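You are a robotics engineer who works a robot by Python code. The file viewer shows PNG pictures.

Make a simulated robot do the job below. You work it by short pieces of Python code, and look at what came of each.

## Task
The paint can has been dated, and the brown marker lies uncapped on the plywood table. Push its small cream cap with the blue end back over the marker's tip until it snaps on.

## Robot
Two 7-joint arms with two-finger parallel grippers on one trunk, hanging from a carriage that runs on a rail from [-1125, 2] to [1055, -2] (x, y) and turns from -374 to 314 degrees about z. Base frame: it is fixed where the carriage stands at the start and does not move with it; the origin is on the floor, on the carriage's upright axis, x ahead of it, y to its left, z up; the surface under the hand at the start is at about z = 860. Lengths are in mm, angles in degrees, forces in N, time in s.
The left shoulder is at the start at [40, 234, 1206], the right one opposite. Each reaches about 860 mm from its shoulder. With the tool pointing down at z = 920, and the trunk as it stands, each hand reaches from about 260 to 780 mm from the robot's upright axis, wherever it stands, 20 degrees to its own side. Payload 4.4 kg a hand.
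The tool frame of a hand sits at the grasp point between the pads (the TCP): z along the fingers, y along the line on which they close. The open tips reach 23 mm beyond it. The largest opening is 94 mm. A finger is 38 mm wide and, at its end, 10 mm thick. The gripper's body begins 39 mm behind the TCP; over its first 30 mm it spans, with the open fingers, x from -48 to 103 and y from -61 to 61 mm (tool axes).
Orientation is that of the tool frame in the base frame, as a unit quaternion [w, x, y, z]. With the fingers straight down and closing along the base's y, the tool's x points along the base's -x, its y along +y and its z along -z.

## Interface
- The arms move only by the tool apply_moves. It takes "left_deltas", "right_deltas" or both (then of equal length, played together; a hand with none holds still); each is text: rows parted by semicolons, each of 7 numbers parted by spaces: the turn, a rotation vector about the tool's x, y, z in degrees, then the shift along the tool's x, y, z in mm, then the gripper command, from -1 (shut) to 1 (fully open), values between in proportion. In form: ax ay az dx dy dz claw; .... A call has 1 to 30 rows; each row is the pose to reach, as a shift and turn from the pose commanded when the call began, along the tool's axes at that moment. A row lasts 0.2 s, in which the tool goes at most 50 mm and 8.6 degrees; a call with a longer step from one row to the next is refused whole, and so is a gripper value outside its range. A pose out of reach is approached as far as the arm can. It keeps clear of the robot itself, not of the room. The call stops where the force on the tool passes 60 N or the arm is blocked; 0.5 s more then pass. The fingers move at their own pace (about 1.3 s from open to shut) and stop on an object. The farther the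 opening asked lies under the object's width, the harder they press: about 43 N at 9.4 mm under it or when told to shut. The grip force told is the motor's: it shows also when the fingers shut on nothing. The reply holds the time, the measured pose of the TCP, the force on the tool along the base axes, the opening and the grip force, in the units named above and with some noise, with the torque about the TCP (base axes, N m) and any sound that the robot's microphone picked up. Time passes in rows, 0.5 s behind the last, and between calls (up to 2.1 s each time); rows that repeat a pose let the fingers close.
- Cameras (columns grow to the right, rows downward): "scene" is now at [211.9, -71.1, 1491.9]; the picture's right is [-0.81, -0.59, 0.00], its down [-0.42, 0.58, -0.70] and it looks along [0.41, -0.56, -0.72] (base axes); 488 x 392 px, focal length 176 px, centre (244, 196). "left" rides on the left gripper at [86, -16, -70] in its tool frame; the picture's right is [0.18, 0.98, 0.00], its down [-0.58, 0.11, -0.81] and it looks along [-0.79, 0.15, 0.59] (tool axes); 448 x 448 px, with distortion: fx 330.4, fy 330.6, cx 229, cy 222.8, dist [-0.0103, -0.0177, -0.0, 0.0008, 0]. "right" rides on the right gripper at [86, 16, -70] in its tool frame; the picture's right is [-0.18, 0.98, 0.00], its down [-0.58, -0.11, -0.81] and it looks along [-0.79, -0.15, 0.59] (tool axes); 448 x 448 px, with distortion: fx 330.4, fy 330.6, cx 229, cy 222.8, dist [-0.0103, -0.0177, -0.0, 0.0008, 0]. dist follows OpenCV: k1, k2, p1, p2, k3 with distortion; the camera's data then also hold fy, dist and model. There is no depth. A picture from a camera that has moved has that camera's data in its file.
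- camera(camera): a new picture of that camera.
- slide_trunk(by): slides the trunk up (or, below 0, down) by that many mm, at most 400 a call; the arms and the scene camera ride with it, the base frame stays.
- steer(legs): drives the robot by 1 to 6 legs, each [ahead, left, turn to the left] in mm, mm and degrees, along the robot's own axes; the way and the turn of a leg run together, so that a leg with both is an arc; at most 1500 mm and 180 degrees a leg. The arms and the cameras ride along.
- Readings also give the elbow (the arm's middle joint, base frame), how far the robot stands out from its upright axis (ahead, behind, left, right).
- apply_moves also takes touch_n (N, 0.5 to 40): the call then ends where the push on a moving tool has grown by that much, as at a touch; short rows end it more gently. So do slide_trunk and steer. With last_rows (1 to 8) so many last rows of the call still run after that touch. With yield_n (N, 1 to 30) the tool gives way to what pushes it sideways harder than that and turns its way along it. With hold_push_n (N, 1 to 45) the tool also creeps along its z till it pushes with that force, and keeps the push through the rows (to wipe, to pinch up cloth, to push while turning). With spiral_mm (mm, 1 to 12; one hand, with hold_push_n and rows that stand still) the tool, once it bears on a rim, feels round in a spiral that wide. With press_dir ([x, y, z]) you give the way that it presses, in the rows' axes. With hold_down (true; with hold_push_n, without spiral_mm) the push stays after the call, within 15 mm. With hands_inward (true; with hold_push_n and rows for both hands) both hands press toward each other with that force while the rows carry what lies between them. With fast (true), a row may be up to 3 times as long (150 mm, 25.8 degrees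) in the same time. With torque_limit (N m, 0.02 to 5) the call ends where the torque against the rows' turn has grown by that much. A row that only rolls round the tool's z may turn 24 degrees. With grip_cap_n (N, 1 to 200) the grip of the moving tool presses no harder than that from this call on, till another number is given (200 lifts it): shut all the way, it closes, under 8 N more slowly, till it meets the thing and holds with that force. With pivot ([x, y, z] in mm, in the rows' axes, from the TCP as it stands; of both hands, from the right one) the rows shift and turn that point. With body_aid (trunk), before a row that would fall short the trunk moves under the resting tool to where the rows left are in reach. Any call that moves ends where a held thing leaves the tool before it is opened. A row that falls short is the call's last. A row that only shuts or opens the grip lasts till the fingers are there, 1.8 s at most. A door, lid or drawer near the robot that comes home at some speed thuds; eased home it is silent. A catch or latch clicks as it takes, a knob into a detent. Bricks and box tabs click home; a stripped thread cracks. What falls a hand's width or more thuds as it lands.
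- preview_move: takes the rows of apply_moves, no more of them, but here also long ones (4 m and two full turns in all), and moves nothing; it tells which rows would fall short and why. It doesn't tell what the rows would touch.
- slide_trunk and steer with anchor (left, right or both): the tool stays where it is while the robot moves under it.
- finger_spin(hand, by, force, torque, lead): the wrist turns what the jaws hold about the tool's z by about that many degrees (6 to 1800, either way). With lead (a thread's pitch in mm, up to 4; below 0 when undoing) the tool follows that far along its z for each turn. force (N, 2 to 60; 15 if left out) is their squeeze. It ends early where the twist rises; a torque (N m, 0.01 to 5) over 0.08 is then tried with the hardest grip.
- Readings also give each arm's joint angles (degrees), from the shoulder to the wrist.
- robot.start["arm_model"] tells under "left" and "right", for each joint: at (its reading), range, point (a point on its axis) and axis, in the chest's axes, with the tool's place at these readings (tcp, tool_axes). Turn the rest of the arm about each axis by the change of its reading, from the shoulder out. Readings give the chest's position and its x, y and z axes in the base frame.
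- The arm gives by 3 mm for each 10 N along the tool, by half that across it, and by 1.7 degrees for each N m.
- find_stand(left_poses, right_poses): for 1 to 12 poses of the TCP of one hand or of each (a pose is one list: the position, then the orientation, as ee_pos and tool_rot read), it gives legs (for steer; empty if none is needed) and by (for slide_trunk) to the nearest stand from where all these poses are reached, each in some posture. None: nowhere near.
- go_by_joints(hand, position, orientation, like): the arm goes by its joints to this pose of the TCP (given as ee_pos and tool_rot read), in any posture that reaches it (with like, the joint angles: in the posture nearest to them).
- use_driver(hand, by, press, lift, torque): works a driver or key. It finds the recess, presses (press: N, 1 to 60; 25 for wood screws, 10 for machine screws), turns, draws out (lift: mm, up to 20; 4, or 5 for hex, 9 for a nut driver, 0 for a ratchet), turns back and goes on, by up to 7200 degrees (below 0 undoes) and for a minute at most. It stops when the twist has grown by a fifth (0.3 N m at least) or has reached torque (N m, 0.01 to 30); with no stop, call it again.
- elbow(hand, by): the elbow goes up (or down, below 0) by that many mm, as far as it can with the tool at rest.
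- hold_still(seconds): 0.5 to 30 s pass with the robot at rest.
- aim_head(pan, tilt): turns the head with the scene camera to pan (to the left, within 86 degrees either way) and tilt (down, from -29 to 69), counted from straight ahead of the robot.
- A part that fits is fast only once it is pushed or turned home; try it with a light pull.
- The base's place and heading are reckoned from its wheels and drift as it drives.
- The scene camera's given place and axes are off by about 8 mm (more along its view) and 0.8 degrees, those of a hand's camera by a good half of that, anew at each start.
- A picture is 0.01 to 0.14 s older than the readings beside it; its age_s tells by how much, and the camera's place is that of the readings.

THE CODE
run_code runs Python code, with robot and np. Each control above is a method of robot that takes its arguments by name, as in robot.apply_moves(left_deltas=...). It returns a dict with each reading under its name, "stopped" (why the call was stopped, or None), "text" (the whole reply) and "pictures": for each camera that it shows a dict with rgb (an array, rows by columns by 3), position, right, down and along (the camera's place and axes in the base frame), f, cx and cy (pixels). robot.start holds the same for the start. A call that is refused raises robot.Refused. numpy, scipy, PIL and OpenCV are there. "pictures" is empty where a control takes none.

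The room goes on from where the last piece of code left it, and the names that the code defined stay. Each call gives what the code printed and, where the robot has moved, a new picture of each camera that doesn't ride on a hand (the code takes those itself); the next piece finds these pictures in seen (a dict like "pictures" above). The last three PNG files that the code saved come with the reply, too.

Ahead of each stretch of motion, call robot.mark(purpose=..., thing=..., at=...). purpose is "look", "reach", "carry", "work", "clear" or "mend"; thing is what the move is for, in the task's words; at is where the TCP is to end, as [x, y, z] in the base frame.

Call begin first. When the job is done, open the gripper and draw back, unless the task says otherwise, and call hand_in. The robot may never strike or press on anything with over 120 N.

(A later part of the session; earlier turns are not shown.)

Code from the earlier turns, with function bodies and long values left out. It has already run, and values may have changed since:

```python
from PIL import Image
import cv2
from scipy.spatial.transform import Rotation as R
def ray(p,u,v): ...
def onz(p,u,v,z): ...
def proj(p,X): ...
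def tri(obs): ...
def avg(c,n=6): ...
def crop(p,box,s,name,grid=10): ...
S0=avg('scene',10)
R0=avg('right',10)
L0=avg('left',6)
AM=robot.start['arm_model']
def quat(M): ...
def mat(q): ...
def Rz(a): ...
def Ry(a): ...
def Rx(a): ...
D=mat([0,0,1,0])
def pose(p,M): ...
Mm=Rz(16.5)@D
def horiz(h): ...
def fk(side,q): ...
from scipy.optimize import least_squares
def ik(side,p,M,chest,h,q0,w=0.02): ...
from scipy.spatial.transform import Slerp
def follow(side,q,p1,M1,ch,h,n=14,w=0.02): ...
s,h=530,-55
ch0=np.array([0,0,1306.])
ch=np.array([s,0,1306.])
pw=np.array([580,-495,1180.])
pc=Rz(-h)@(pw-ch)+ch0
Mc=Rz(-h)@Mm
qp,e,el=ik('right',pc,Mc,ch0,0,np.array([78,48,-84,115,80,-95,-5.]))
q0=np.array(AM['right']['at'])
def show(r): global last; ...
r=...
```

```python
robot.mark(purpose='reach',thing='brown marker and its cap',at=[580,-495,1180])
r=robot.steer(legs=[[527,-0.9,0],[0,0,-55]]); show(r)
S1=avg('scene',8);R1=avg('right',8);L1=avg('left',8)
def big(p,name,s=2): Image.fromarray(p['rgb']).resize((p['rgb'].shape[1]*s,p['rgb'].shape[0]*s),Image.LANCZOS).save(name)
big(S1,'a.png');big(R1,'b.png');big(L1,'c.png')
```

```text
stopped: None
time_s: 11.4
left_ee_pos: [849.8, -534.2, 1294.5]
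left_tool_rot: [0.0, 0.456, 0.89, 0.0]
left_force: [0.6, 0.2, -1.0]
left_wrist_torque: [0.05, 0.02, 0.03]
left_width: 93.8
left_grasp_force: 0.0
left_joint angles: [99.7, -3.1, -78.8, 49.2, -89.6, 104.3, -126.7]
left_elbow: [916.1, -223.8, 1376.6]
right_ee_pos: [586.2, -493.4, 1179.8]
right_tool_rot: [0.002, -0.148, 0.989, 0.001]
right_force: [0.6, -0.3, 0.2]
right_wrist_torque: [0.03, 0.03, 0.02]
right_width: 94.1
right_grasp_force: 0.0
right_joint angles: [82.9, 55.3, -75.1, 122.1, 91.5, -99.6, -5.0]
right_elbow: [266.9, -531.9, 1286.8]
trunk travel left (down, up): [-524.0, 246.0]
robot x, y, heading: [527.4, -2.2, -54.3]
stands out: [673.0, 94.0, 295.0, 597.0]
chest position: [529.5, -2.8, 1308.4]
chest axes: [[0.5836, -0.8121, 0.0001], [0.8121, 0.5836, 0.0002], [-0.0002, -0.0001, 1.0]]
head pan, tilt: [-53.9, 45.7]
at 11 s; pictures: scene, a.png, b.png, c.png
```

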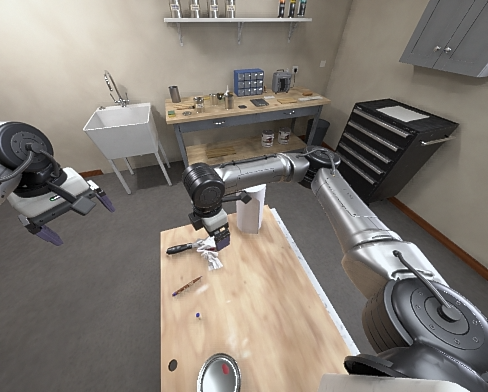

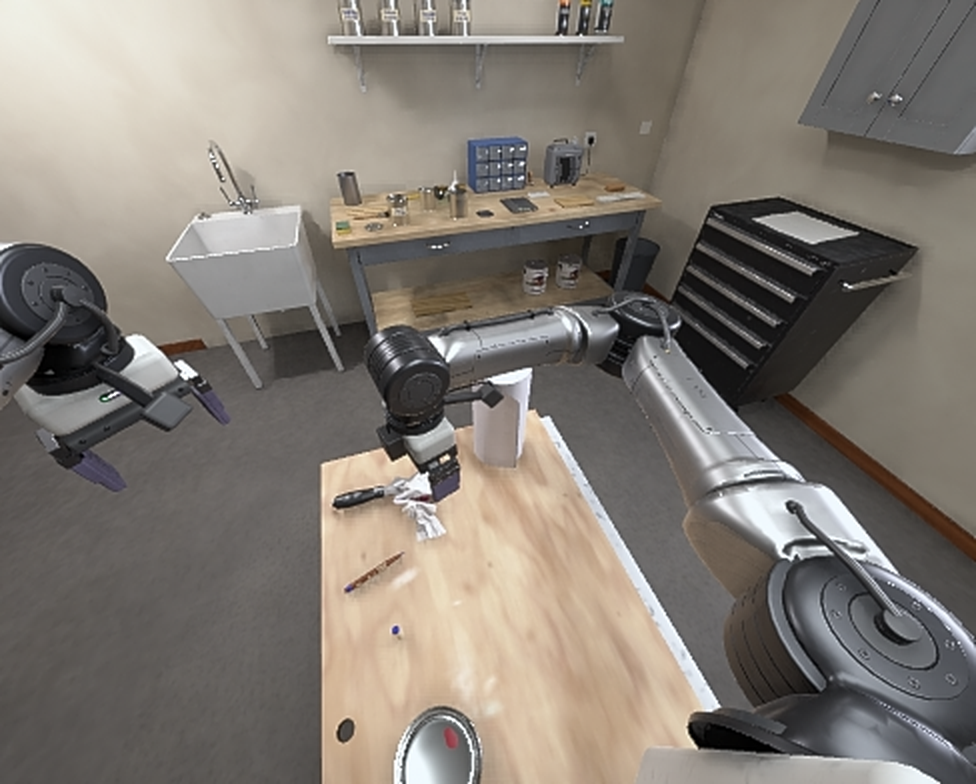

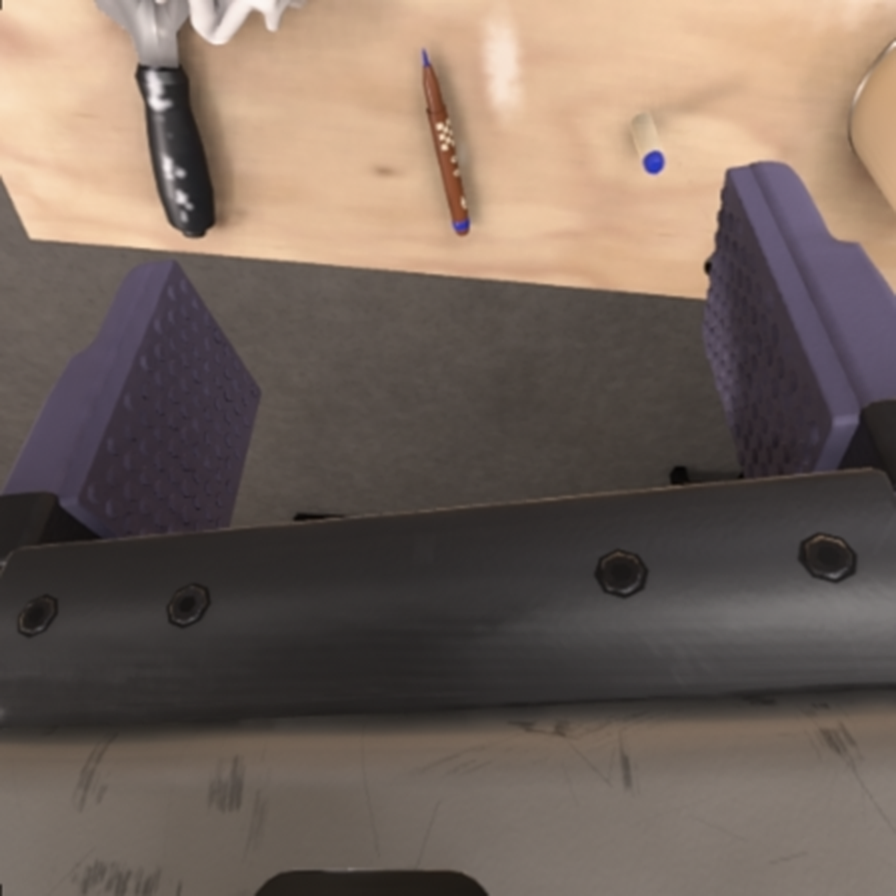

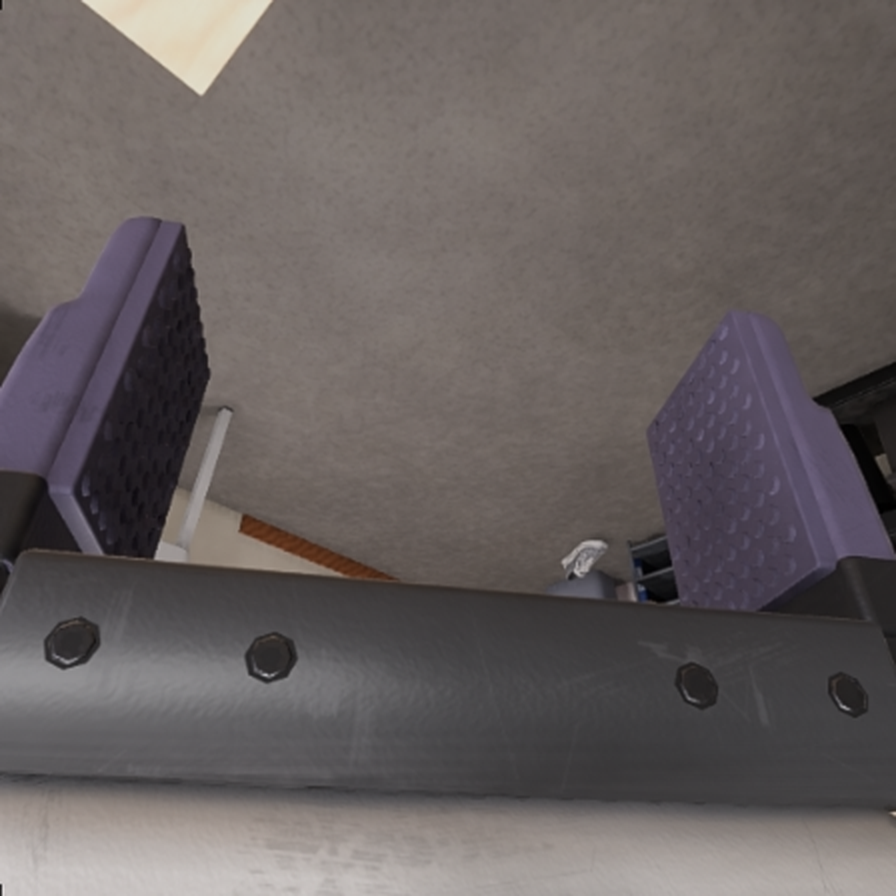

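```python
crop(R1,(190,15,260,125),9,'a.png');crop(R1,(300,45,350,95),16,'b.png',5);crop(S1,(160,265,220,325),14,'c.png')
for p in (S1,R1,L1): print({k:v for k,v in p.items() if k in('position','right','down','along')})
def blue(p,box):
    x0,y0,x1,y1=box; a=p['rgb'][y0:y1,x0:x1].astype(float); w=np.clip(a[...,2]-a[...,0]+10,0,None)
    yy,xx=np.mgrid[y0:y1,x0:x1]; return (w*xx).sum()/w.sum(),(w*yy).sum()/w.sum()
b1=blue(R1,(315,70,340,92)); b2=blue(S1,(192,309,204,321)); print(b1,b2)
print('cap top',tri([(R1,*b1),(S1,*b2)]), onz(R1,*b1,898))
print('cap base',onz(R1,321.5,61,860))
print('tip',onz(R1,212,24,866),tri([(R1,212,24),(R0,258.3,152.7)]),'end',onz(R1,231.5,116,866),tri([(R1,231.5,116),(R0,286,200)]))
print('can',onz(S1,219,380,980))
```

```text
{'position': array([ 595.6, -214.4, 1593. ]), 'right': array([-0.95,  0.31, -0.  ]), 'down': array([ 0.22,  0.68, -0.7 ]), 'along': array([-0.22, -0.66, -0.72])}
{'position': array([ 498.5, -504.6, 1250. ]), 'right': array([-0.11,  0.99,  0.  ]), 'down': array([0.59, 0.06, 0.81]), 'along': array([ 0.8 ,  0.09, -0.59])}
{'position': array([ 788. , -471.1, 1365.7]), 'right': array([0.69, 0.72, 0.  ]), 'down': array([ 0.43, -0.41,  0.81]), 'along': array([ 0.58, -0.56, -0.59])}
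(np.float64(326.6038396160384), np.float64(80.91920807919207)) (np.float64(197.348367029549), np.float64(314.4307931570762))
cap top (array([ 695.41, -376.51,  906.95]), [np.float64(8.181295283124376), np.float64(8.181295283124223)]) [ 692.51 -369.65  898.  ]
cap base [ 689.25 -370.09  860.  ]
tip [ 659.83 -503.93  866.  ] (array([ 662.86, -504.03,  858.74]), [np.float64(0.11373419397034043), np.float64(0.11373419397013076)]) end [ 774.49 -468.92  866.  ] (array([ 776.6 , -468.56,  863.09]), [np.float64(0.09177991996993604), np.float64(0.09177991996998094)])
can [ 659.59 -212.95  980.  ]
at 11 s; pictures: a.png, b.png, c.png
```

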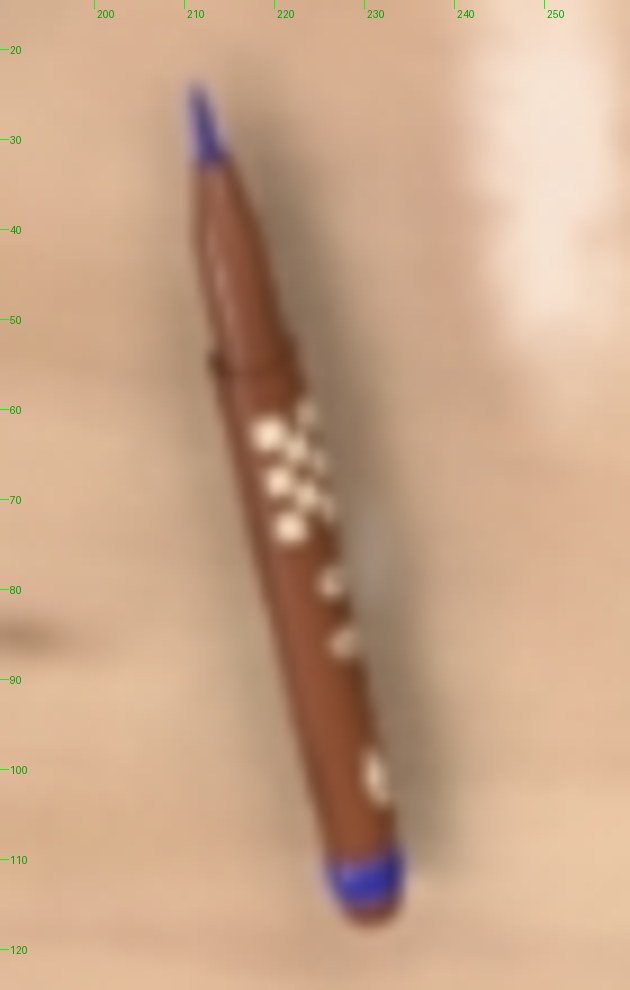

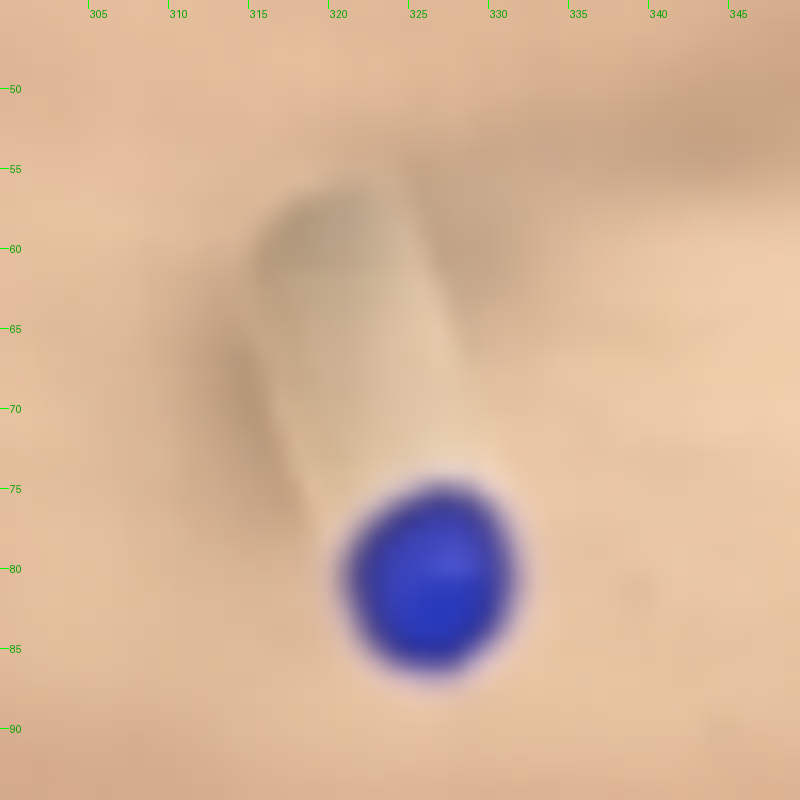

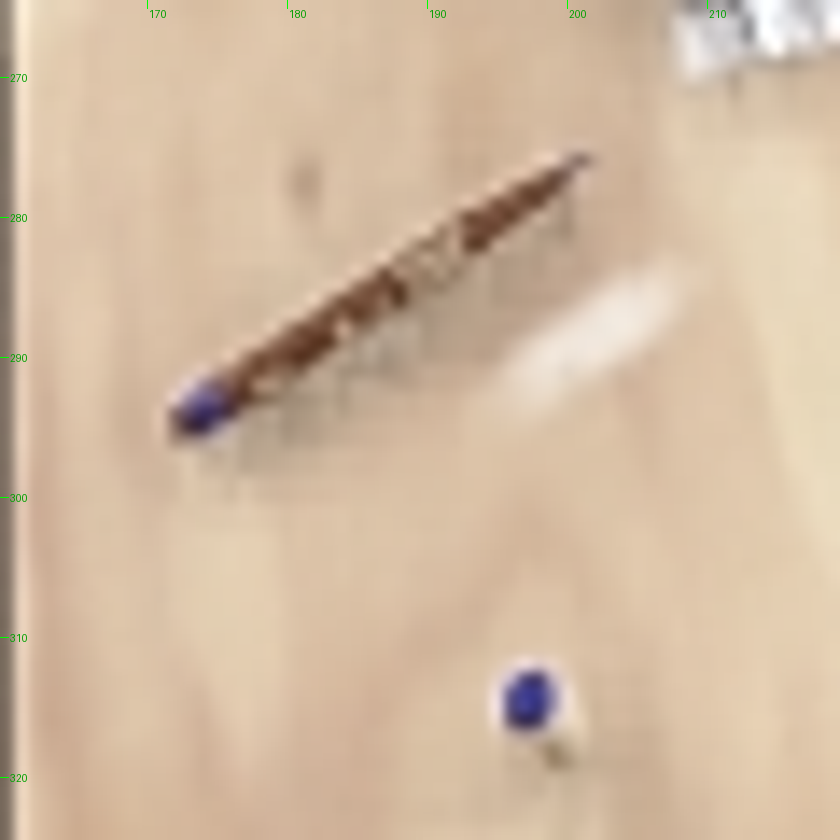

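```python
from scipy.interpolate import CubicSpline
def state(n=10):
    rs=[robot.camera(camera='scene') for i in range(n)]
    out={}
    for s in ('left','right'):
        out[s]=(np.mean([r[s+'_ee_pos'] for r in rs],0),R.from_matrix([mat(r[s+'_tool_rot']) for r in rs]).mean().as_matrix())
    return out
r=robot.camera(camera='scene'); print(list(r.keys()))
CMD={}
try:
    CMD=state(12)
except Exception as e:
    print('no readings',e)
    for s in ('left','right'): CMD[s]=(np.array(last[s+'_ee_pos']),mat(last[s+'_tool_rot']))
print(CMD)
GR={'left':1.0,'right':1.0}
def claw(w): return w/47.-1
def path(side,p1,M1,via=None,n=None,v=38,w=6.5,rot=(0,1)):
    p0,M0=CMD[side]; p1=np.array(p1,float)
    ctrl=[p0]+[np.array(x,float) for x in (via or [])]+[p1]
    def bez(t):
        c=list(ctrl)
        while len(c)>1: c=[a+(b-a)*t for a,b in zip(c[:-1],c[1:])]
        return c[0]
    sl=Slerp([0,1],R.from_matrix([M0,M1]))
    for N in ([n] if n else range(2,31)):
        u=np.linspace(0,1,N+1); t=0.45*u+0.55*(3*u**2-2*u**3)
        ps=[bez(x) for x in t]; Ms=[sl(np.clip((x-rot[0])/(rot[1]-rot[0]),0,1)).as_matrix() for x in t]
        dv=max(np.linalg.norm(a-b) for a,b in zip(ps[:-1],ps[1:])); dw=max(np.degrees(R.from_matrix(a.T@b).magnitude()) for a,b in zip(Ms[:-1],Ms[1:]))
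        if dv<=v and dw<=w: break
    return list(zip(ps[1:],Ms[1:]))
def rows(side,pl,g=None):
    p0,M0=CMD[side]; out=[]
    if g is None: g=GR[side]
    gs=g if hasattr(g,'__len__') else [g]*len(pl)
    for (p,M),gg in zip(pl,gs):
        out.append(' '.join('%.3f'%x for x in list(np.degrees(R.from_matrix(M0.T@M).as_rotvec()))+list(M0.T@(p-p0))+[gg]))
    return '; '.join(out)
def brief(r,sides=('left','right')):
    global last
    last=r
    print('stopped:',r['stopped'])
    for l in r['text'].split('\n'):
        if l.startswith(('trunk travel','robot x','stands out','chest axes','head pan')): continue
        print('  ',l)
def go(side,pl,g=None,**kw):
    r=robot.apply_moves(**{side+'_deltas':rows(side,pl,g)},**kw)
    if g is not None: GR[side]=g[-1] if hasattr(g,'__len__') else g
    CMD[side]=pl[-1]
    brief(r); return r
cap=np.array([689,-371.])
Ml=Rz(-42)@D
p1=np.r_[cap,1025]+35*Ml[:,0]
pl=path('left',p1,Ml,via=[[790,-370,1170]]); print(len(pl),p1)
print(robot.preview_move(left_deltas=rows('left',pl,claw(44)))['text'])
```

```text
['stopped', 'text', 'taken', 'pictures']
no readings 'left_ee_pos'
{'left': (array([ 849.8, -534.2, 1294.5]), array([[-0.58,  0.81,  0.  ],
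       [ 0.81,  0.58,  0.  ],
       [ 0.  ,  0.  , -1.  ]])), 'right': (array([ 586.2, -493.4, 1179.8]), array([[-0.96, -0.29,  0.  ],
       [-0.29,  0.96,  0.  ],
       [-0.  ,  0.  , -1.  ]]))}
13 [ 662.99 -347.58 1025.  ]
every row is in reach
at 11 s; pictures: scene
```

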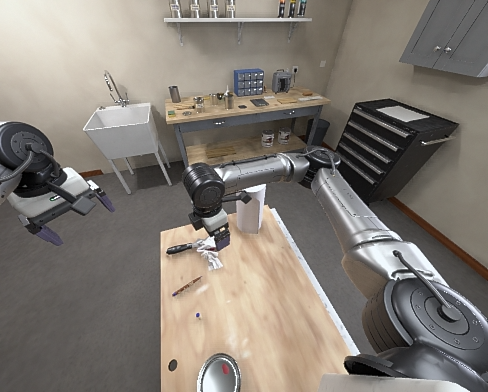

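```python
robot.mark(purpose='reach',thing='cream cap',at=[689,-371,905])
r=go('left',pl,claw(44)); rL2=r
L2=avg('left',10); R2=avg('right',6); big(L2,'a.png'); big(R2,'b.png')
print(L2['position'],[robot.camera(camera='left')['pictures']['left']['position'] for i in range(3)])
print(proj(L2,[[689,-371,860],[689,-371,906]]))
```

```text
stopped: None
   time_s: 14.5
   left_ee_pos: [663.4, -345.4, 1025.6]
   left_tool_rot: [0.001, 0.359, 0.933, -0.001]
   left_force: [0.5, 0.5, 0.8]
   left_wrist_torque: [-0.02, 0.05, 0.05]
   left_width: 43.6
   left_grasp_force: 0.1
   left_joint angles: [76.7, 4.1, -97.3, 106.4, -105.4, 86.0, -64.1]
   left_elbow: [955.9, -194.4, 1218.8]
   right_ee_pos: [585.8, -493.5, 1179.9]
   right_tool_rot: [0.001, -0.148, 0.989, 0.001]
   right_force: [-0.3, 0.8, 0.5]
   right_wrist_torque: [-0.02, 0.0, -0.02]
   right_width: 94.1
   right_grasp_force: 0.0
   right_joint angles: [82.8, 55.3, -75.2, 122.1, 91.4, -99.6, -5.0]
   right_elbow: [268.3, -533.8, 1284.7]
   left joints allow a turn about the tool's z of: [110.0, -250.0]
   chest position: [529.2, -1.3, 1308.7]
[ 589.  -297.1 1096.5] [array([ 589. , -297.1, 1096.5]), array([ 589. , -297.1, 1096.5]), array([ 589. , -297.1, 1096.5])]
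[[215.01  59.29]
 [213.05  96.08]]
at 14 s; pictures: scene, a.png, b.png
```

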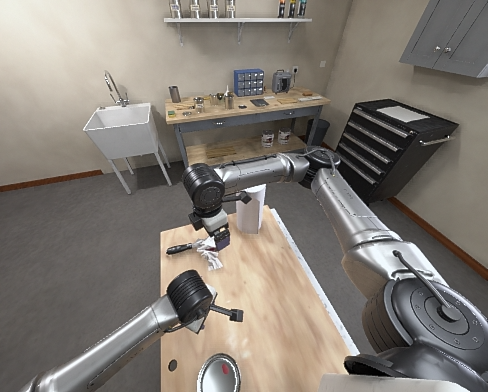

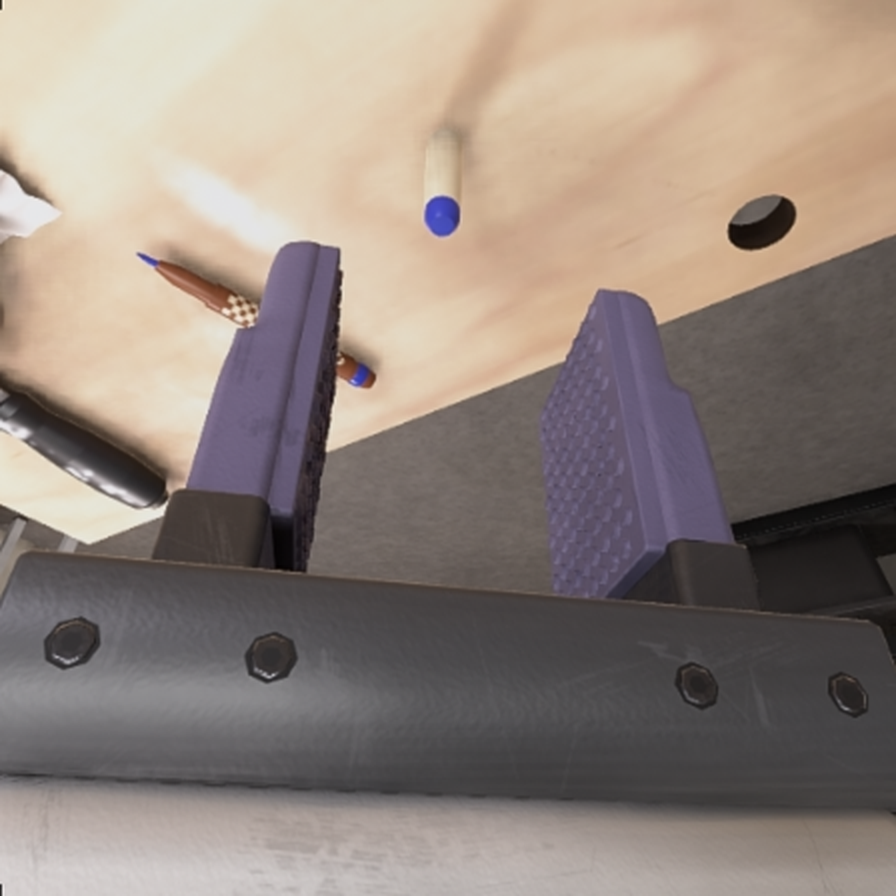

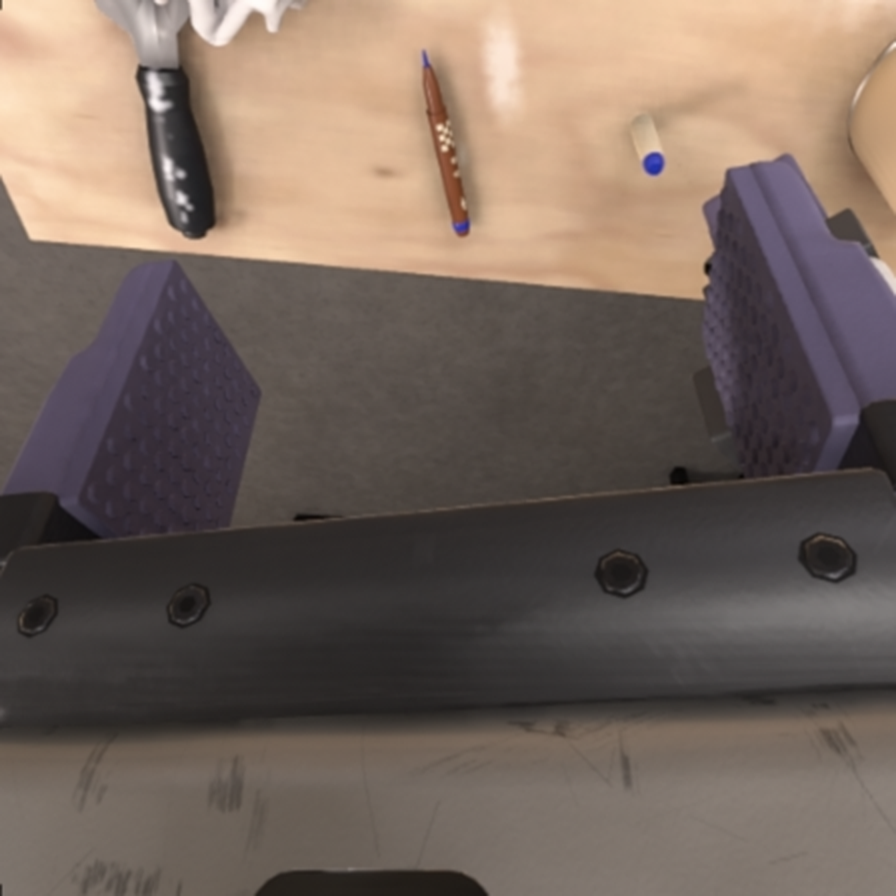

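```python
def sheet(items,s,name,half=20,cols=4,grid=5):
    ims=[crop(p,(int(u)-half,int(v)-half,int(u)+half,int(v)+half),s,'/tmp/t.bmp',grid) for p,u,v in items]
    W=2*half*s; rowsn=(len(ims)+cols-1)//cols
    o=Image.new('RGB',(W*min(cols,len(ims)),W*rowsn))
    for i,im in enumerate(ims): o.paste(im,(W*(i%cols),W*(i//cols)))
    o.save(name)
def gam(p,g=0.7):
    q=dict(p); q['rgb']=(255*(p['rgb']/255.)**g).astype(np.uint8); return q
sheet([(gam(L1),90,114),(gam(L1),103,186),(gam(L1),366,157),(gam(L1),325,215),(gam(L2),168,126),(gam(L2),300,147),(gam(L2),272,206),(gam(L2),166,200)],10,'a.png',15)
sheet([(gam(R1),87,132),(gam(R1),129,196),(gam(R1),365,86),(gam(R0),353,165)],10,'b.png',15)
crop(L2,(195,55,250,125),14,'c.png',5)
```

```text
at 14 s; pictures: a.png, b.png, c.png
```

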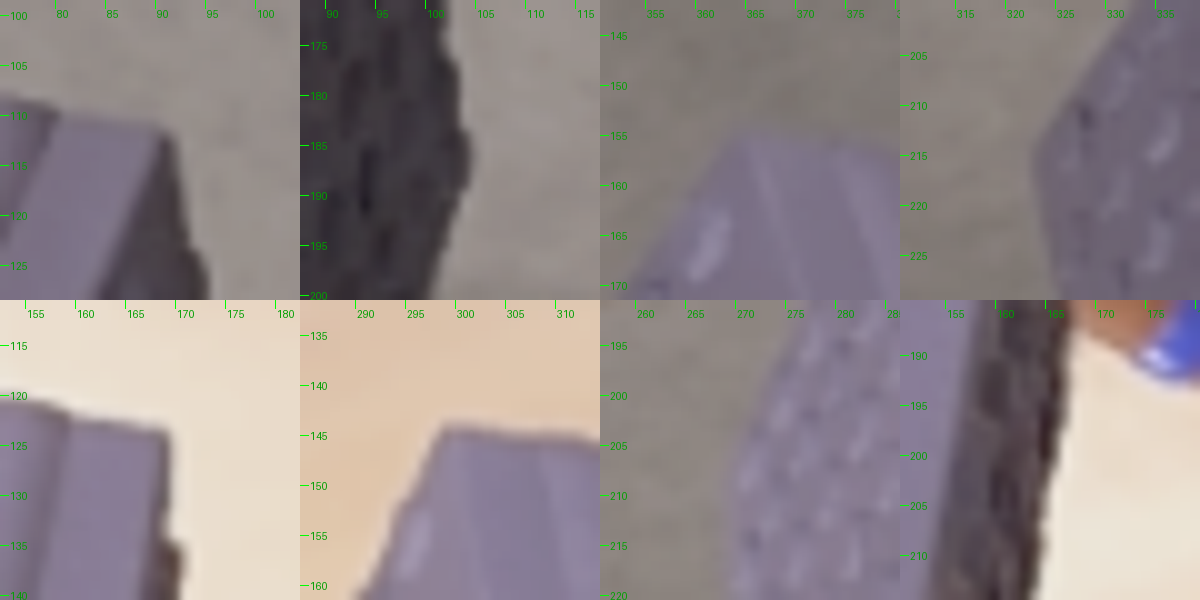

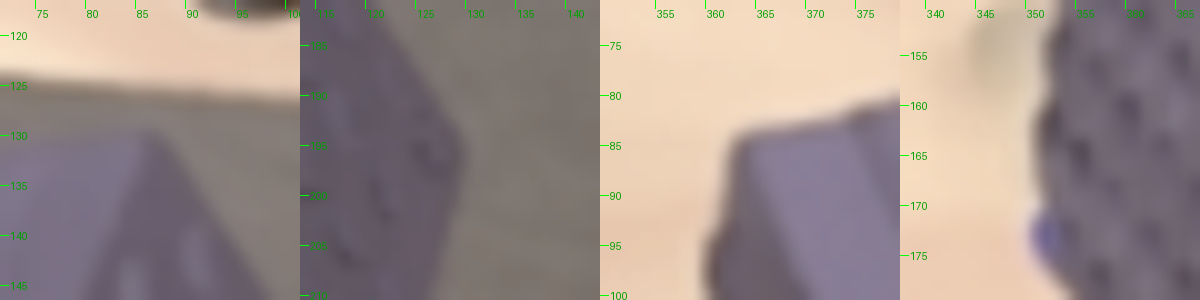

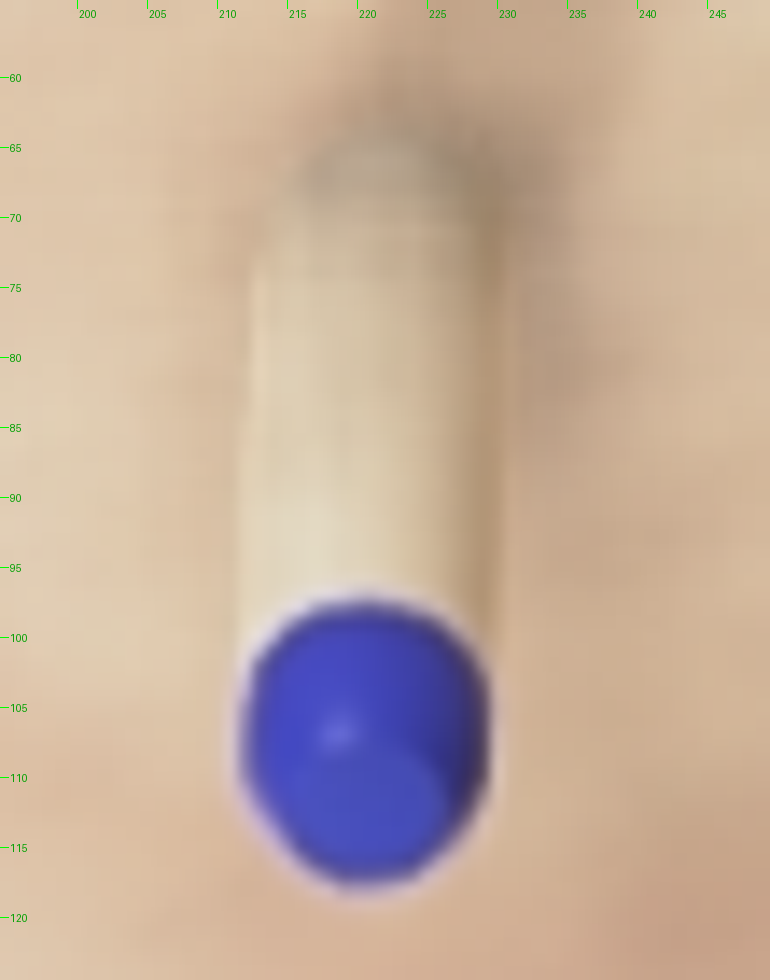

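```python
sheet([(L2,71,128),(L2,182,188),(L2,381,111),(L2,45,270),(R2,212,28),(R2,230,112),(R2,327,82),(R2,15,119),(R0,259,155),(R0,285,198),(R0,134,228),(L1,101,46)],7,'a.png',21)
for p,pos,q in [(L0,[618.3,-51.0,1194.3],[0,0,1,0]),(L1,[849.8,-534.2,1294.5],[0,.456,.89,0]),(L2,rL2['left_ee_pos'],rL2['left_tool_rot']),(R0,[408.2,-501.2,1169.4],[0,0,1,0]),(R1,[586.2,-493.4,1179.8],[0.002,-0.148,0.989,0.001]),(R2,rL2['right_ee_pos'],rL2['right_tool_rot'])]:
    M=mat(q); print(M.T@(p['position']-pos),np.round(M.T@p['right'],4).tolist(),np.round(M.T@p['down'],4).tolist(),np.round(M.T@p['along'],4).tolist())
```

```text
[ 84.  -14.9 -71.3] [0.1852, 0.9827, -0.0009] [-0.5814, 0.1088, -0.8062] [-0.7923, 0.1499, 0.5915]
[ 87.32 -13.3  -71.2 ] [0.1848, 0.9828, -0.0008] [-0.5816, 0.1088, -0.8062] [-0.7922, 0.1494, 0.5917]
[ 87.4  -14.11 -71.11] [0.1826, 0.9832, 0.0001] [-0.5791, 0.1077, -0.8081] [-0.7945, 0.1476, 0.589]
[ 87.6  16.4 -68.7] [-0.1839, 0.983, 0.0006] [-0.58, -0.108, -0.8075] [-0.7936, -0.1489, 0.59]
[ 86.84  15.06 -70.55] [-0.1836, 0.983, -0.0008] [-0.5828, -0.1094, -0.8052] [-0.7916, -0.1474, 0.5931]
[ 86.85  15.15 -70.37] [-0.184, 0.983, -0.0006] [-0.5818, -0.1095, -0.806] [-0.7923, -0.148, 0.5921]
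at 14 s; pictures: a.png
```

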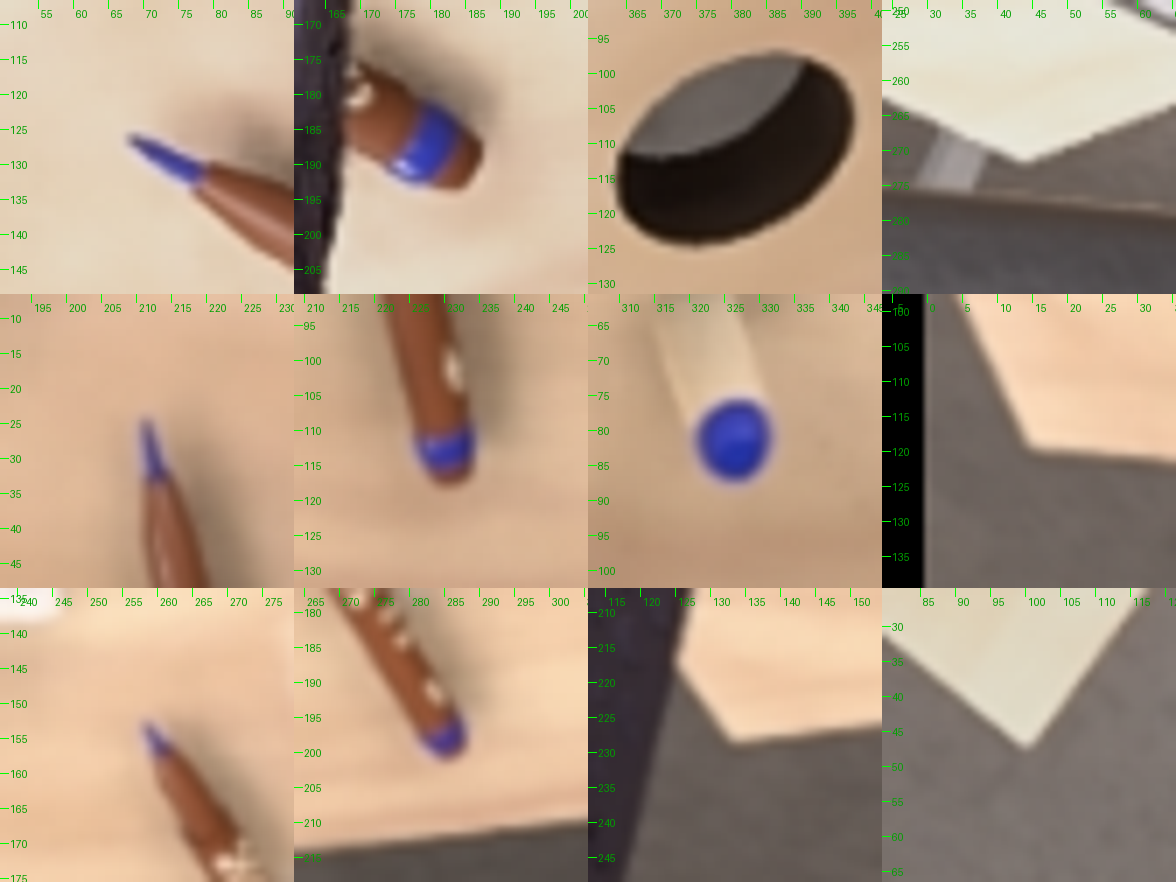

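```python
def orth(A): U,_,V=np.linalg.svd(A); return U@V
NOM={'left':(np.array([86,-16,-70.]),orth(np.array([[0.184,0.983,0],[-0.581,0.1088,-0.8066],[-0.7928,0.1485,0.5911]]).T)),
     'right':(np.array([86,16,-70.]),orth(np.array([[-0.184,0.983,0],[-0.581,-0.1088,-0.8066],[-0.7928,-0.1485,0.5911]]).T))}
INTR={k:L0[k] for k in('f','fy','cx','cy','dist')}
def mkcam(p,C): return dict(INTR,position=p,right=C[:,0],down=C[:,1],along=C[:,2])
def rv(x): return R.from_rotvec(np.radians(x)).as_matrix()
def toolpose(side,pic,r=None):
    C=orth(np.stack([pic['right'],pic['down'],pic['along']],1)); M=C@NOM[side][1].T; p=pic['position']-M@NOM[side][0]
    if r is not None:
        p=(p+np.array(r[side+'_ee_pos']))/2; M=orth(M+mat(r[side+'_tool_rot']))
    return p,M
r1={'left_ee_pos':[849.8,-534.2,1294.5],'left_tool_rot':[0,.456,.89,0]}
V={'R0':('right',toolpose('right',R0,robot.start),2.5,0.3),'R2':('right',toolpose('right',R2,rL2),.7,.1),'L1':('left',toolpose('left',L1,r1),.7,.1),'L2':('left',toolpose('left',L2,rL2),.7,.1)}
OBS=[('L2','tip',67.7,125.7,.5),('R2','tip',211.2,24.2,.5),('R0','tip',258.2,152.6,.5),
     ('L2','band',178.3,186.6,.8),('R2','band',230,111.8,.7),('R0','band',284.3,197.2,.8),
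     ('L2','corner',44,271.8,.5),('R2','corner',14.2,119.7,.5),('R0','corner',133.5,228.8,.5),('L1','corner',100.2,47.8,.5),
     ('L2','capblue',220.6,107.4,.5),('R2','capblue',326.3,81.3,.5),('L2','capbase',221,70.8,.8),('R2','capbase',320.2,61.3,.8)]
# finger corners: side, opening, sx, sy, u, v, sigma
FO=[('left',93.8,1,-1,91.0,111.3,.5),('left',93.8,-1,-1,104.5,186,1.5),('left',93.8,1,1,363.8,155,.5),('left',93.8,-1,1,322.5,215,1),
    ('left',43.6,1,-1,169.4,123.4,.5),('left',43.6,1,1,298.6,143.8,.5),('left',43.6,-1,1,269.6,207,1.5),
    ('right',94.1,1,-1,87.3,129.3,.5),('right',94.1,-1,-1,130.2,195.5,1),('right',94.1,1,1,362.7,83.7,.5),('right',94.1,-1,1,350.8,164,1.5)]
PT={'tip':[660,-504,865],'band':[770,-470,865],'corner':[815,-770,860],'capblue':[692,-370,905],'capbase':[692,-370,860]}
def bundle(verbose=True):
    vn=list(V); pn=list(PT)
    def un(x):
        m={'left':x[0:6],'right':x[6:12]}; g=x[12:17]; o=17
        vv={k:x[o+6*i:o+6*i+6] for i,k in enumerate(vn)}; o+=6*len(vn)
        pp={k:x[o+3*i:o+3*i+3] for i,k in enumerate(pn)}
        mount={s:(NOM[s][0]+m[s][:3],rv(m[s][3:])@NOM[s][1]) for s in m}
        cams={}
        for k in vn:
            s,(p,M),_,_=V[k]; M2=rv(vv[k][3:])@M; cams[k]=mkcam(p+vv[k][:3]+M2@mount[s][0],M2@mount[s][1])
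        return m,g,vv,pp,mount,cams
    def f(x):
        m,g,vv,pp,mount,cams=un(x); e=[]
        for k,n,u,v,sg in OBS: e+=list((proj(cams[k],pp[n])[0]-[u,v])/sg)
        for s,w,sx,sy,u,v,sg in FO: e+=list((proj(mkcam(*mount[s]),np.array([sx*g[0],sy*(w/2+g[1]),g[2]]))[0]-[u,v])/sg)
        for s in m: e+=list(m[s][:3]/3)+list(m[s][3:]/.4)
        for k in vn: e+=list(vv[k][:3]/V[k][2])+list(vv[k][3:]/V[k][3])
        e+=[(g[0]-16)/4,g[1]/.7,(g[2]-22.7)/.6,(g[3]-860)/5,(g[4]-5.5)/.7]
        e+=[(pp['corner'][2]-g[3])/.3,(pp['capbase'][2]-g[3])/.3,(pp['tip'][2]-g[3]-g[4])/.7,(pp['band'][2]-g[3]-g[4])/.7]+list((pp['capblue']-pp['capbase'])[:2]/.2)
        if 'hole' in pp: e+=[(pp['hole'][2]-g[3])/.3]
        return np.array(e)
    x0=np.r_[np.zeros(12),16,0,23,860,5.5,np.zeros(6*len(vn)),np.concatenate([PT[k] for k in pn])]
    sol=least_squares(f,x0); m,g,vv,pp,mount,cams=un(sol.x)
    sd=np.sqrt(np.diag(np.linalg.inv(sol.jac.T@sol.jac)))
    if verbose:
        print('chi2',2*sol.cost,len(sol.fun)-len(x0)); print(m,sd[:12]); print('geom',g,sd[12:17]); print(vv); print(pp,sd[-3*len(pn):]); print(sol.fun[:2*(len(OBS)+len(FO))].round(1))
    return mount,pp,g,cams,vv
MOUNT,PP,G,CAMS,VV=bundle()
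```

```text
chi2 19.38987453034358 41
{'left': array([ 3.56,  0.56,  1.47,  0.35,  0.03, -0.21]), 'right': array([-2.61,  1.19, -4.65,  0.18, -0.03,  0.17])} [0.61 0.47 0.82 0.17 0.2  0.14 0.62 0.49 0.79 0.18 0.2  0.14]
geom [ 18.23   0.71  22.81 859.02   5.95] [0.2  0.22 0.58 1.72 0.62]
{'R0': array([ 0.02,  0.37,  0.24,  0.02,  0.04, -0.06]), 'R2': array([ 0.05, -0.29,  0.05, -0.05, -0.01,  0.03]), 'L1': array([-0.11,  0.13, -0.09,  0.03,  0.02, -0.01]), 'L2': array([ 0.06,  0.13,  0.04, -0.01, -0.03, -0.03])}
{'tip': array([ 665.23, -504.98,  865.19]), 'band': array([ 774.43, -472.03,  865.18]), 'corner': array([ 825.23, -778.1 ,  858.96]), 'capblue': array([ 695.42, -369.95,  903.73]), 'capbase': array([ 695.37, -369.98,  858.99])} [1.16 1.03 1.66 1.7  1.2  1.79 2.03 2.14 1.73 1.14 0.81 1.63 1.14 0.82
 1.73]
[ 0.2 -0.4 -0.5 -0.1  0.2  0.4  0.6  0.2 -0.5 -0.5  0.1 -0.5 -0.5  0.3
  0.2  0.5 -0.2 -0.1  0.  -0.3 -0.6 -0.2  0.4  0.2  0.8  0.5 -0.2 -0.2
  0.1  0.1 -0.6  0.6  0.3 -1.   0.3 -0.3  0.1  0.3 -0.4  0.3 -0.4  0.6
  0.1 -0.1 -0.4 -1.   0.1  0.2  0.1  1.2]
at 14 s; pictures: none, as the robot has not moved
```

```python
CMD['left']=(V['L2'][1][0],CMD['left'][1]); print(CMD['left'][0])
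robot.mark(purpose='reach',thing='cream cap',at=[695.4,-370,902])
pl=path('left',[695.4,-370,942],Ml,via=[[695.4,-370,990]],v=26); print(len(pl))
r=go('left',pl); rL3=r
L3=avg('left',10); R3=avg('right',6); big(L3,'a.png'); big(R3,'b.png')
def cam(side,pic,r=None):
    p,M=toolpose(side,pic,r); c=mkcam(p+M@MOUNT[side][0],M@MOUNT[side][1]); c['rgb']=pic['rgb']; return c
c=cam('left',L3,r); print(toolpose('left',L3,r)[0],proj(c,[PP['capbase'],PP['capblue']]))
crop(L3,(190,50,265,150),10,'c.png',5)
```

```text
[ 663.55 -344.33 1026.27]
5
stopped: None
   time_s: 16.0
   left_ee_pos: [693.4, -373.1, 942.0]
   left_tool_rot: [0.001, 0.359, 0.933, 0.0]
   left_force: [-0.2, -0.3, 0.2]
   left_wrist_torque: [-0.02, 0.01, 0.01]
   left_width: 43.6
   left_grasp_force: 0.0
   left_joint angles: [70.9, 4.7, -102.4, 94.9, -110.7, 78.5, -73.5]
   left_elbow: [949.5, -180.0, 1181.2]
   right_ee_pos: [585.7, -493.6, 1179.9]
   right_tool_rot: [0.001, -0.148, 0.989, 0.001]
   right_force: [-0.2, 0.6, -0.2]
   right_wrist_torque: [-0.01, 0.02, -0.01]
   right_width: 94.1
   right_grasp_force: 0.0
   right_joint angles: [82.8, 55.3, -75.2, 122.1, 91.4, -99.6, -5.0]
   right_elbow: [268.3, -533.8, 1284.7]
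   left joints allow a turn about the tool's z of: [100.0, -280.0]
   chest position: [529.1, -1.4, 1308.7]
[ 694.33 -372.02  942.37] [[232.17  83.66]
 [232.21 143.84]]
at 16 s; pictures: scene, a.png, b.png, c.png
```

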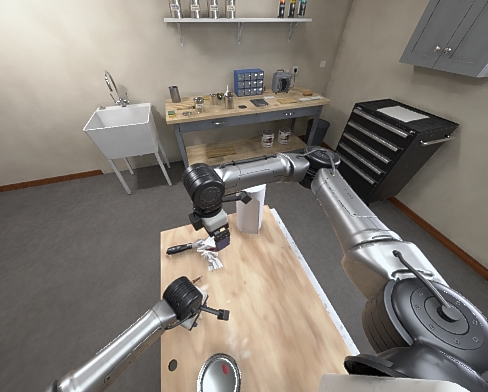

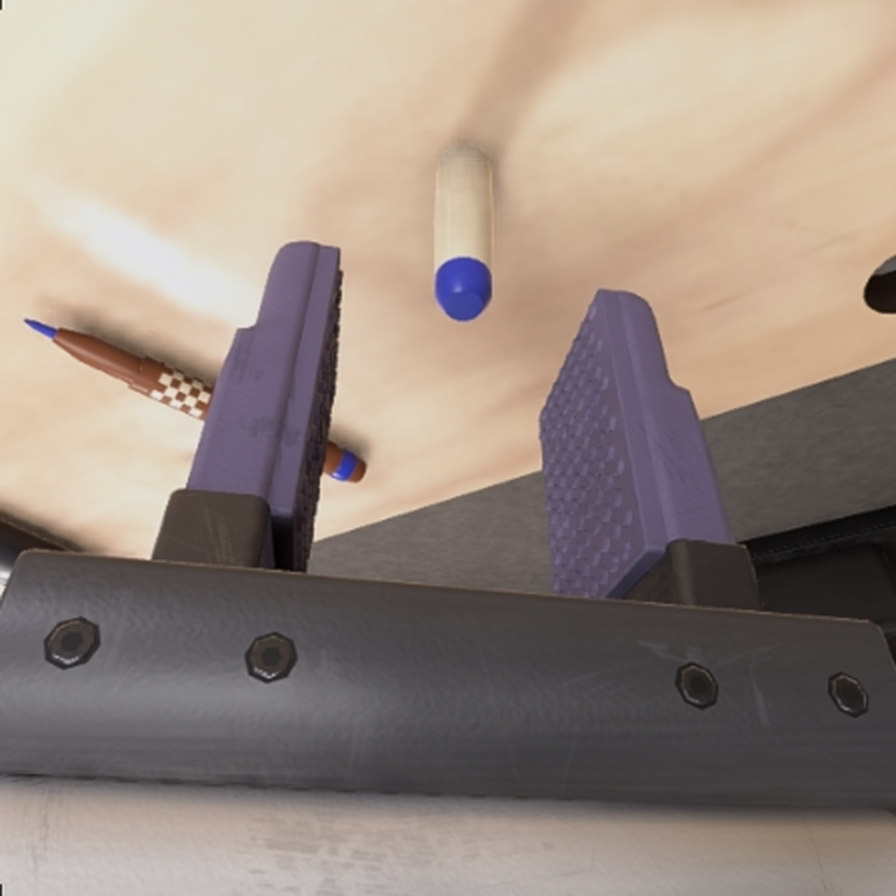

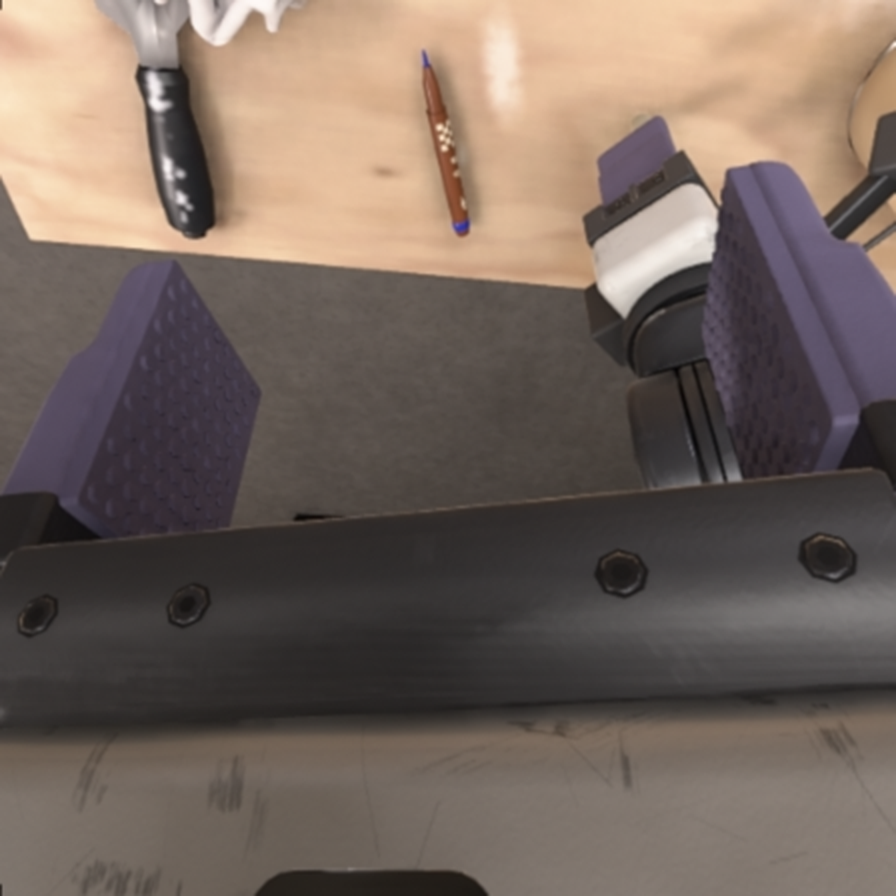

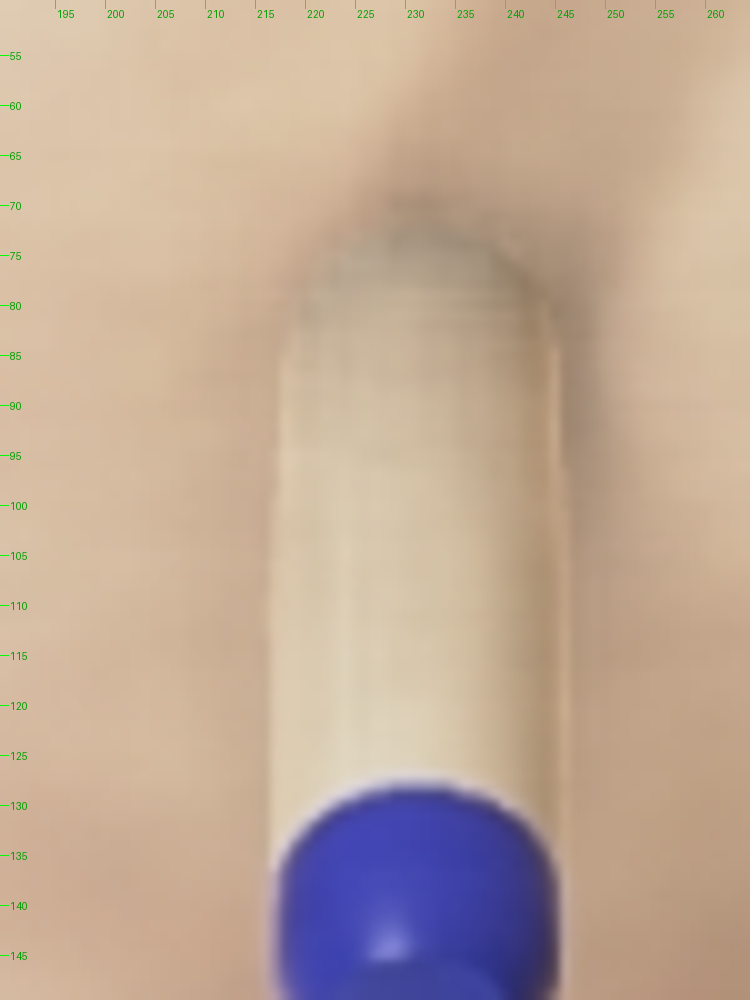

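```python
def bbox_blue(p,box,th=20):
    x0,y0,x1,y1=box; a=cv2.resize(p['rgb'][y0:y1,x0:x1].astype(np.float32),None,fx=8,fy=8,interpolation=cv2.INTER_CUBIC)
    m=(a[...,2]-a[...,0]>-10)&(a[...,1]<140); yy,xx=np.nonzero(m); f=lambda t,o:(t+.5)/8-.5+o
    return f(xx.mean(),x0),f(yy.mean(),y0),f(xx.min(),x0),f(xx.max(),x0),f(yy.min(),y0),f(yy.max(),y0)
b=bbox_blue(L3,(210,120,255,170)); print(b, bbox_blue(L2,(205,90,235,125)))
sheet([(L3,21,163),(L3,172,232),(L3,72,188),(L3,231,145)],10,'a.png',21,cols=2)
V['L3']=('left',toolpose('left',L3,rL3),.9,.1)
OBS+=[('L3','capblue',b[0],b[1],.5),('L3','capbase',231.3,84.5,1.2)]
MOUNT,PP,G,CAMS,VV=bundle()
p,M=V['L3'][1]; p=p+VV['L3'][:3]; M=rv(VV['L3'][3:])@M
print(p,M.T@(PP['capblue']-p),M.T@(PP['capbase']-p))
```

```text
(np.float64(231.20094340615398), np.float64(143.70072768026267), np.float64(216.9375), np.float64(245.3125), np.float64(128.1875), np.float64(160.4375)) (np.float64(220.78303976658742), np.float64(107.44220066998055), np.float64(211.9375), np.float64(229.4375), np.float64(97.5625), np.float64(117.8125))
chi2 19.783144386611255 45
{'left': array([ 3.58,  0.62,  1.46,  0.37,  0.03, -0.2 ]), 'right': array([-2.64,  1.25, -4.66,  0.2 , -0.02,  0.19])} [0.61 0.44 0.82 0.16 0.19 0.14 0.6  0.47 0.78 0.17 0.19 0.14]
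geom [ 18.23   0.71  22.82 859.14   5.91] [0.2  0.22 0.58 1.56 0.61]
{'R0': array([ 0.04,  0.37,  0.28,  0.02,  0.03, -0.06]), 'R2': array([ 0.04, -0.31,  0.02, -0.05, -0.01,  0.03]), 'L1': array([-0.11,  0.11, -0.08,  0.02,  0.02, -0.01]), 'L2': array([ 0.03,  0.03,  0.03, -0.01, -0.03, -0.03]), 'L3': array([0.06, 0.23, 0.05, 0.  , 0.  , 0.  ])}
{'tip': array([ 665.12, -505.15,  865.26]), 'band': array([ 774.3 , -472.23,  865.25]), 'corner': array([ 825.05, -778.28,  859.08]), 'capblue': array([ 695.41, -370.16,  903.53]), 'capbase': array([ 695.36, -370.19,  859.11])} [1.04 0.99 1.52 1.59 1.15 1.65 1.91 2.12 1.57 1.01 0.69 1.4  1.01 0.7
 1.58]
[ 0.2 -0.4 -0.5 -0.1  0.2  0.4  0.6  0.3 -0.5 -0.5  0.1 -0.5 -0.4  0.3
  0.2  0.5 -0.3 -0.1  0.  -0.2 -0.6 -0.3  0.3  0.1  0.8  0.8 -0.2 -0.1
  0.   0.1  0.1 -0.3  0.2  0.1 -0.6  0.6  0.3 -1.   0.3 -0.3  0.1  0.3
 -0.4  0.3 -0.4  0.6  0.1 -0.1 -0.4 -1.   0.2  0.2  0.1  1.3]
[ 694.39 -371.79  942.42] [ 0.4   1.88 38.9 ] [ 0.5   1.81 83.31]
at 16 s; pictures: a.png
```

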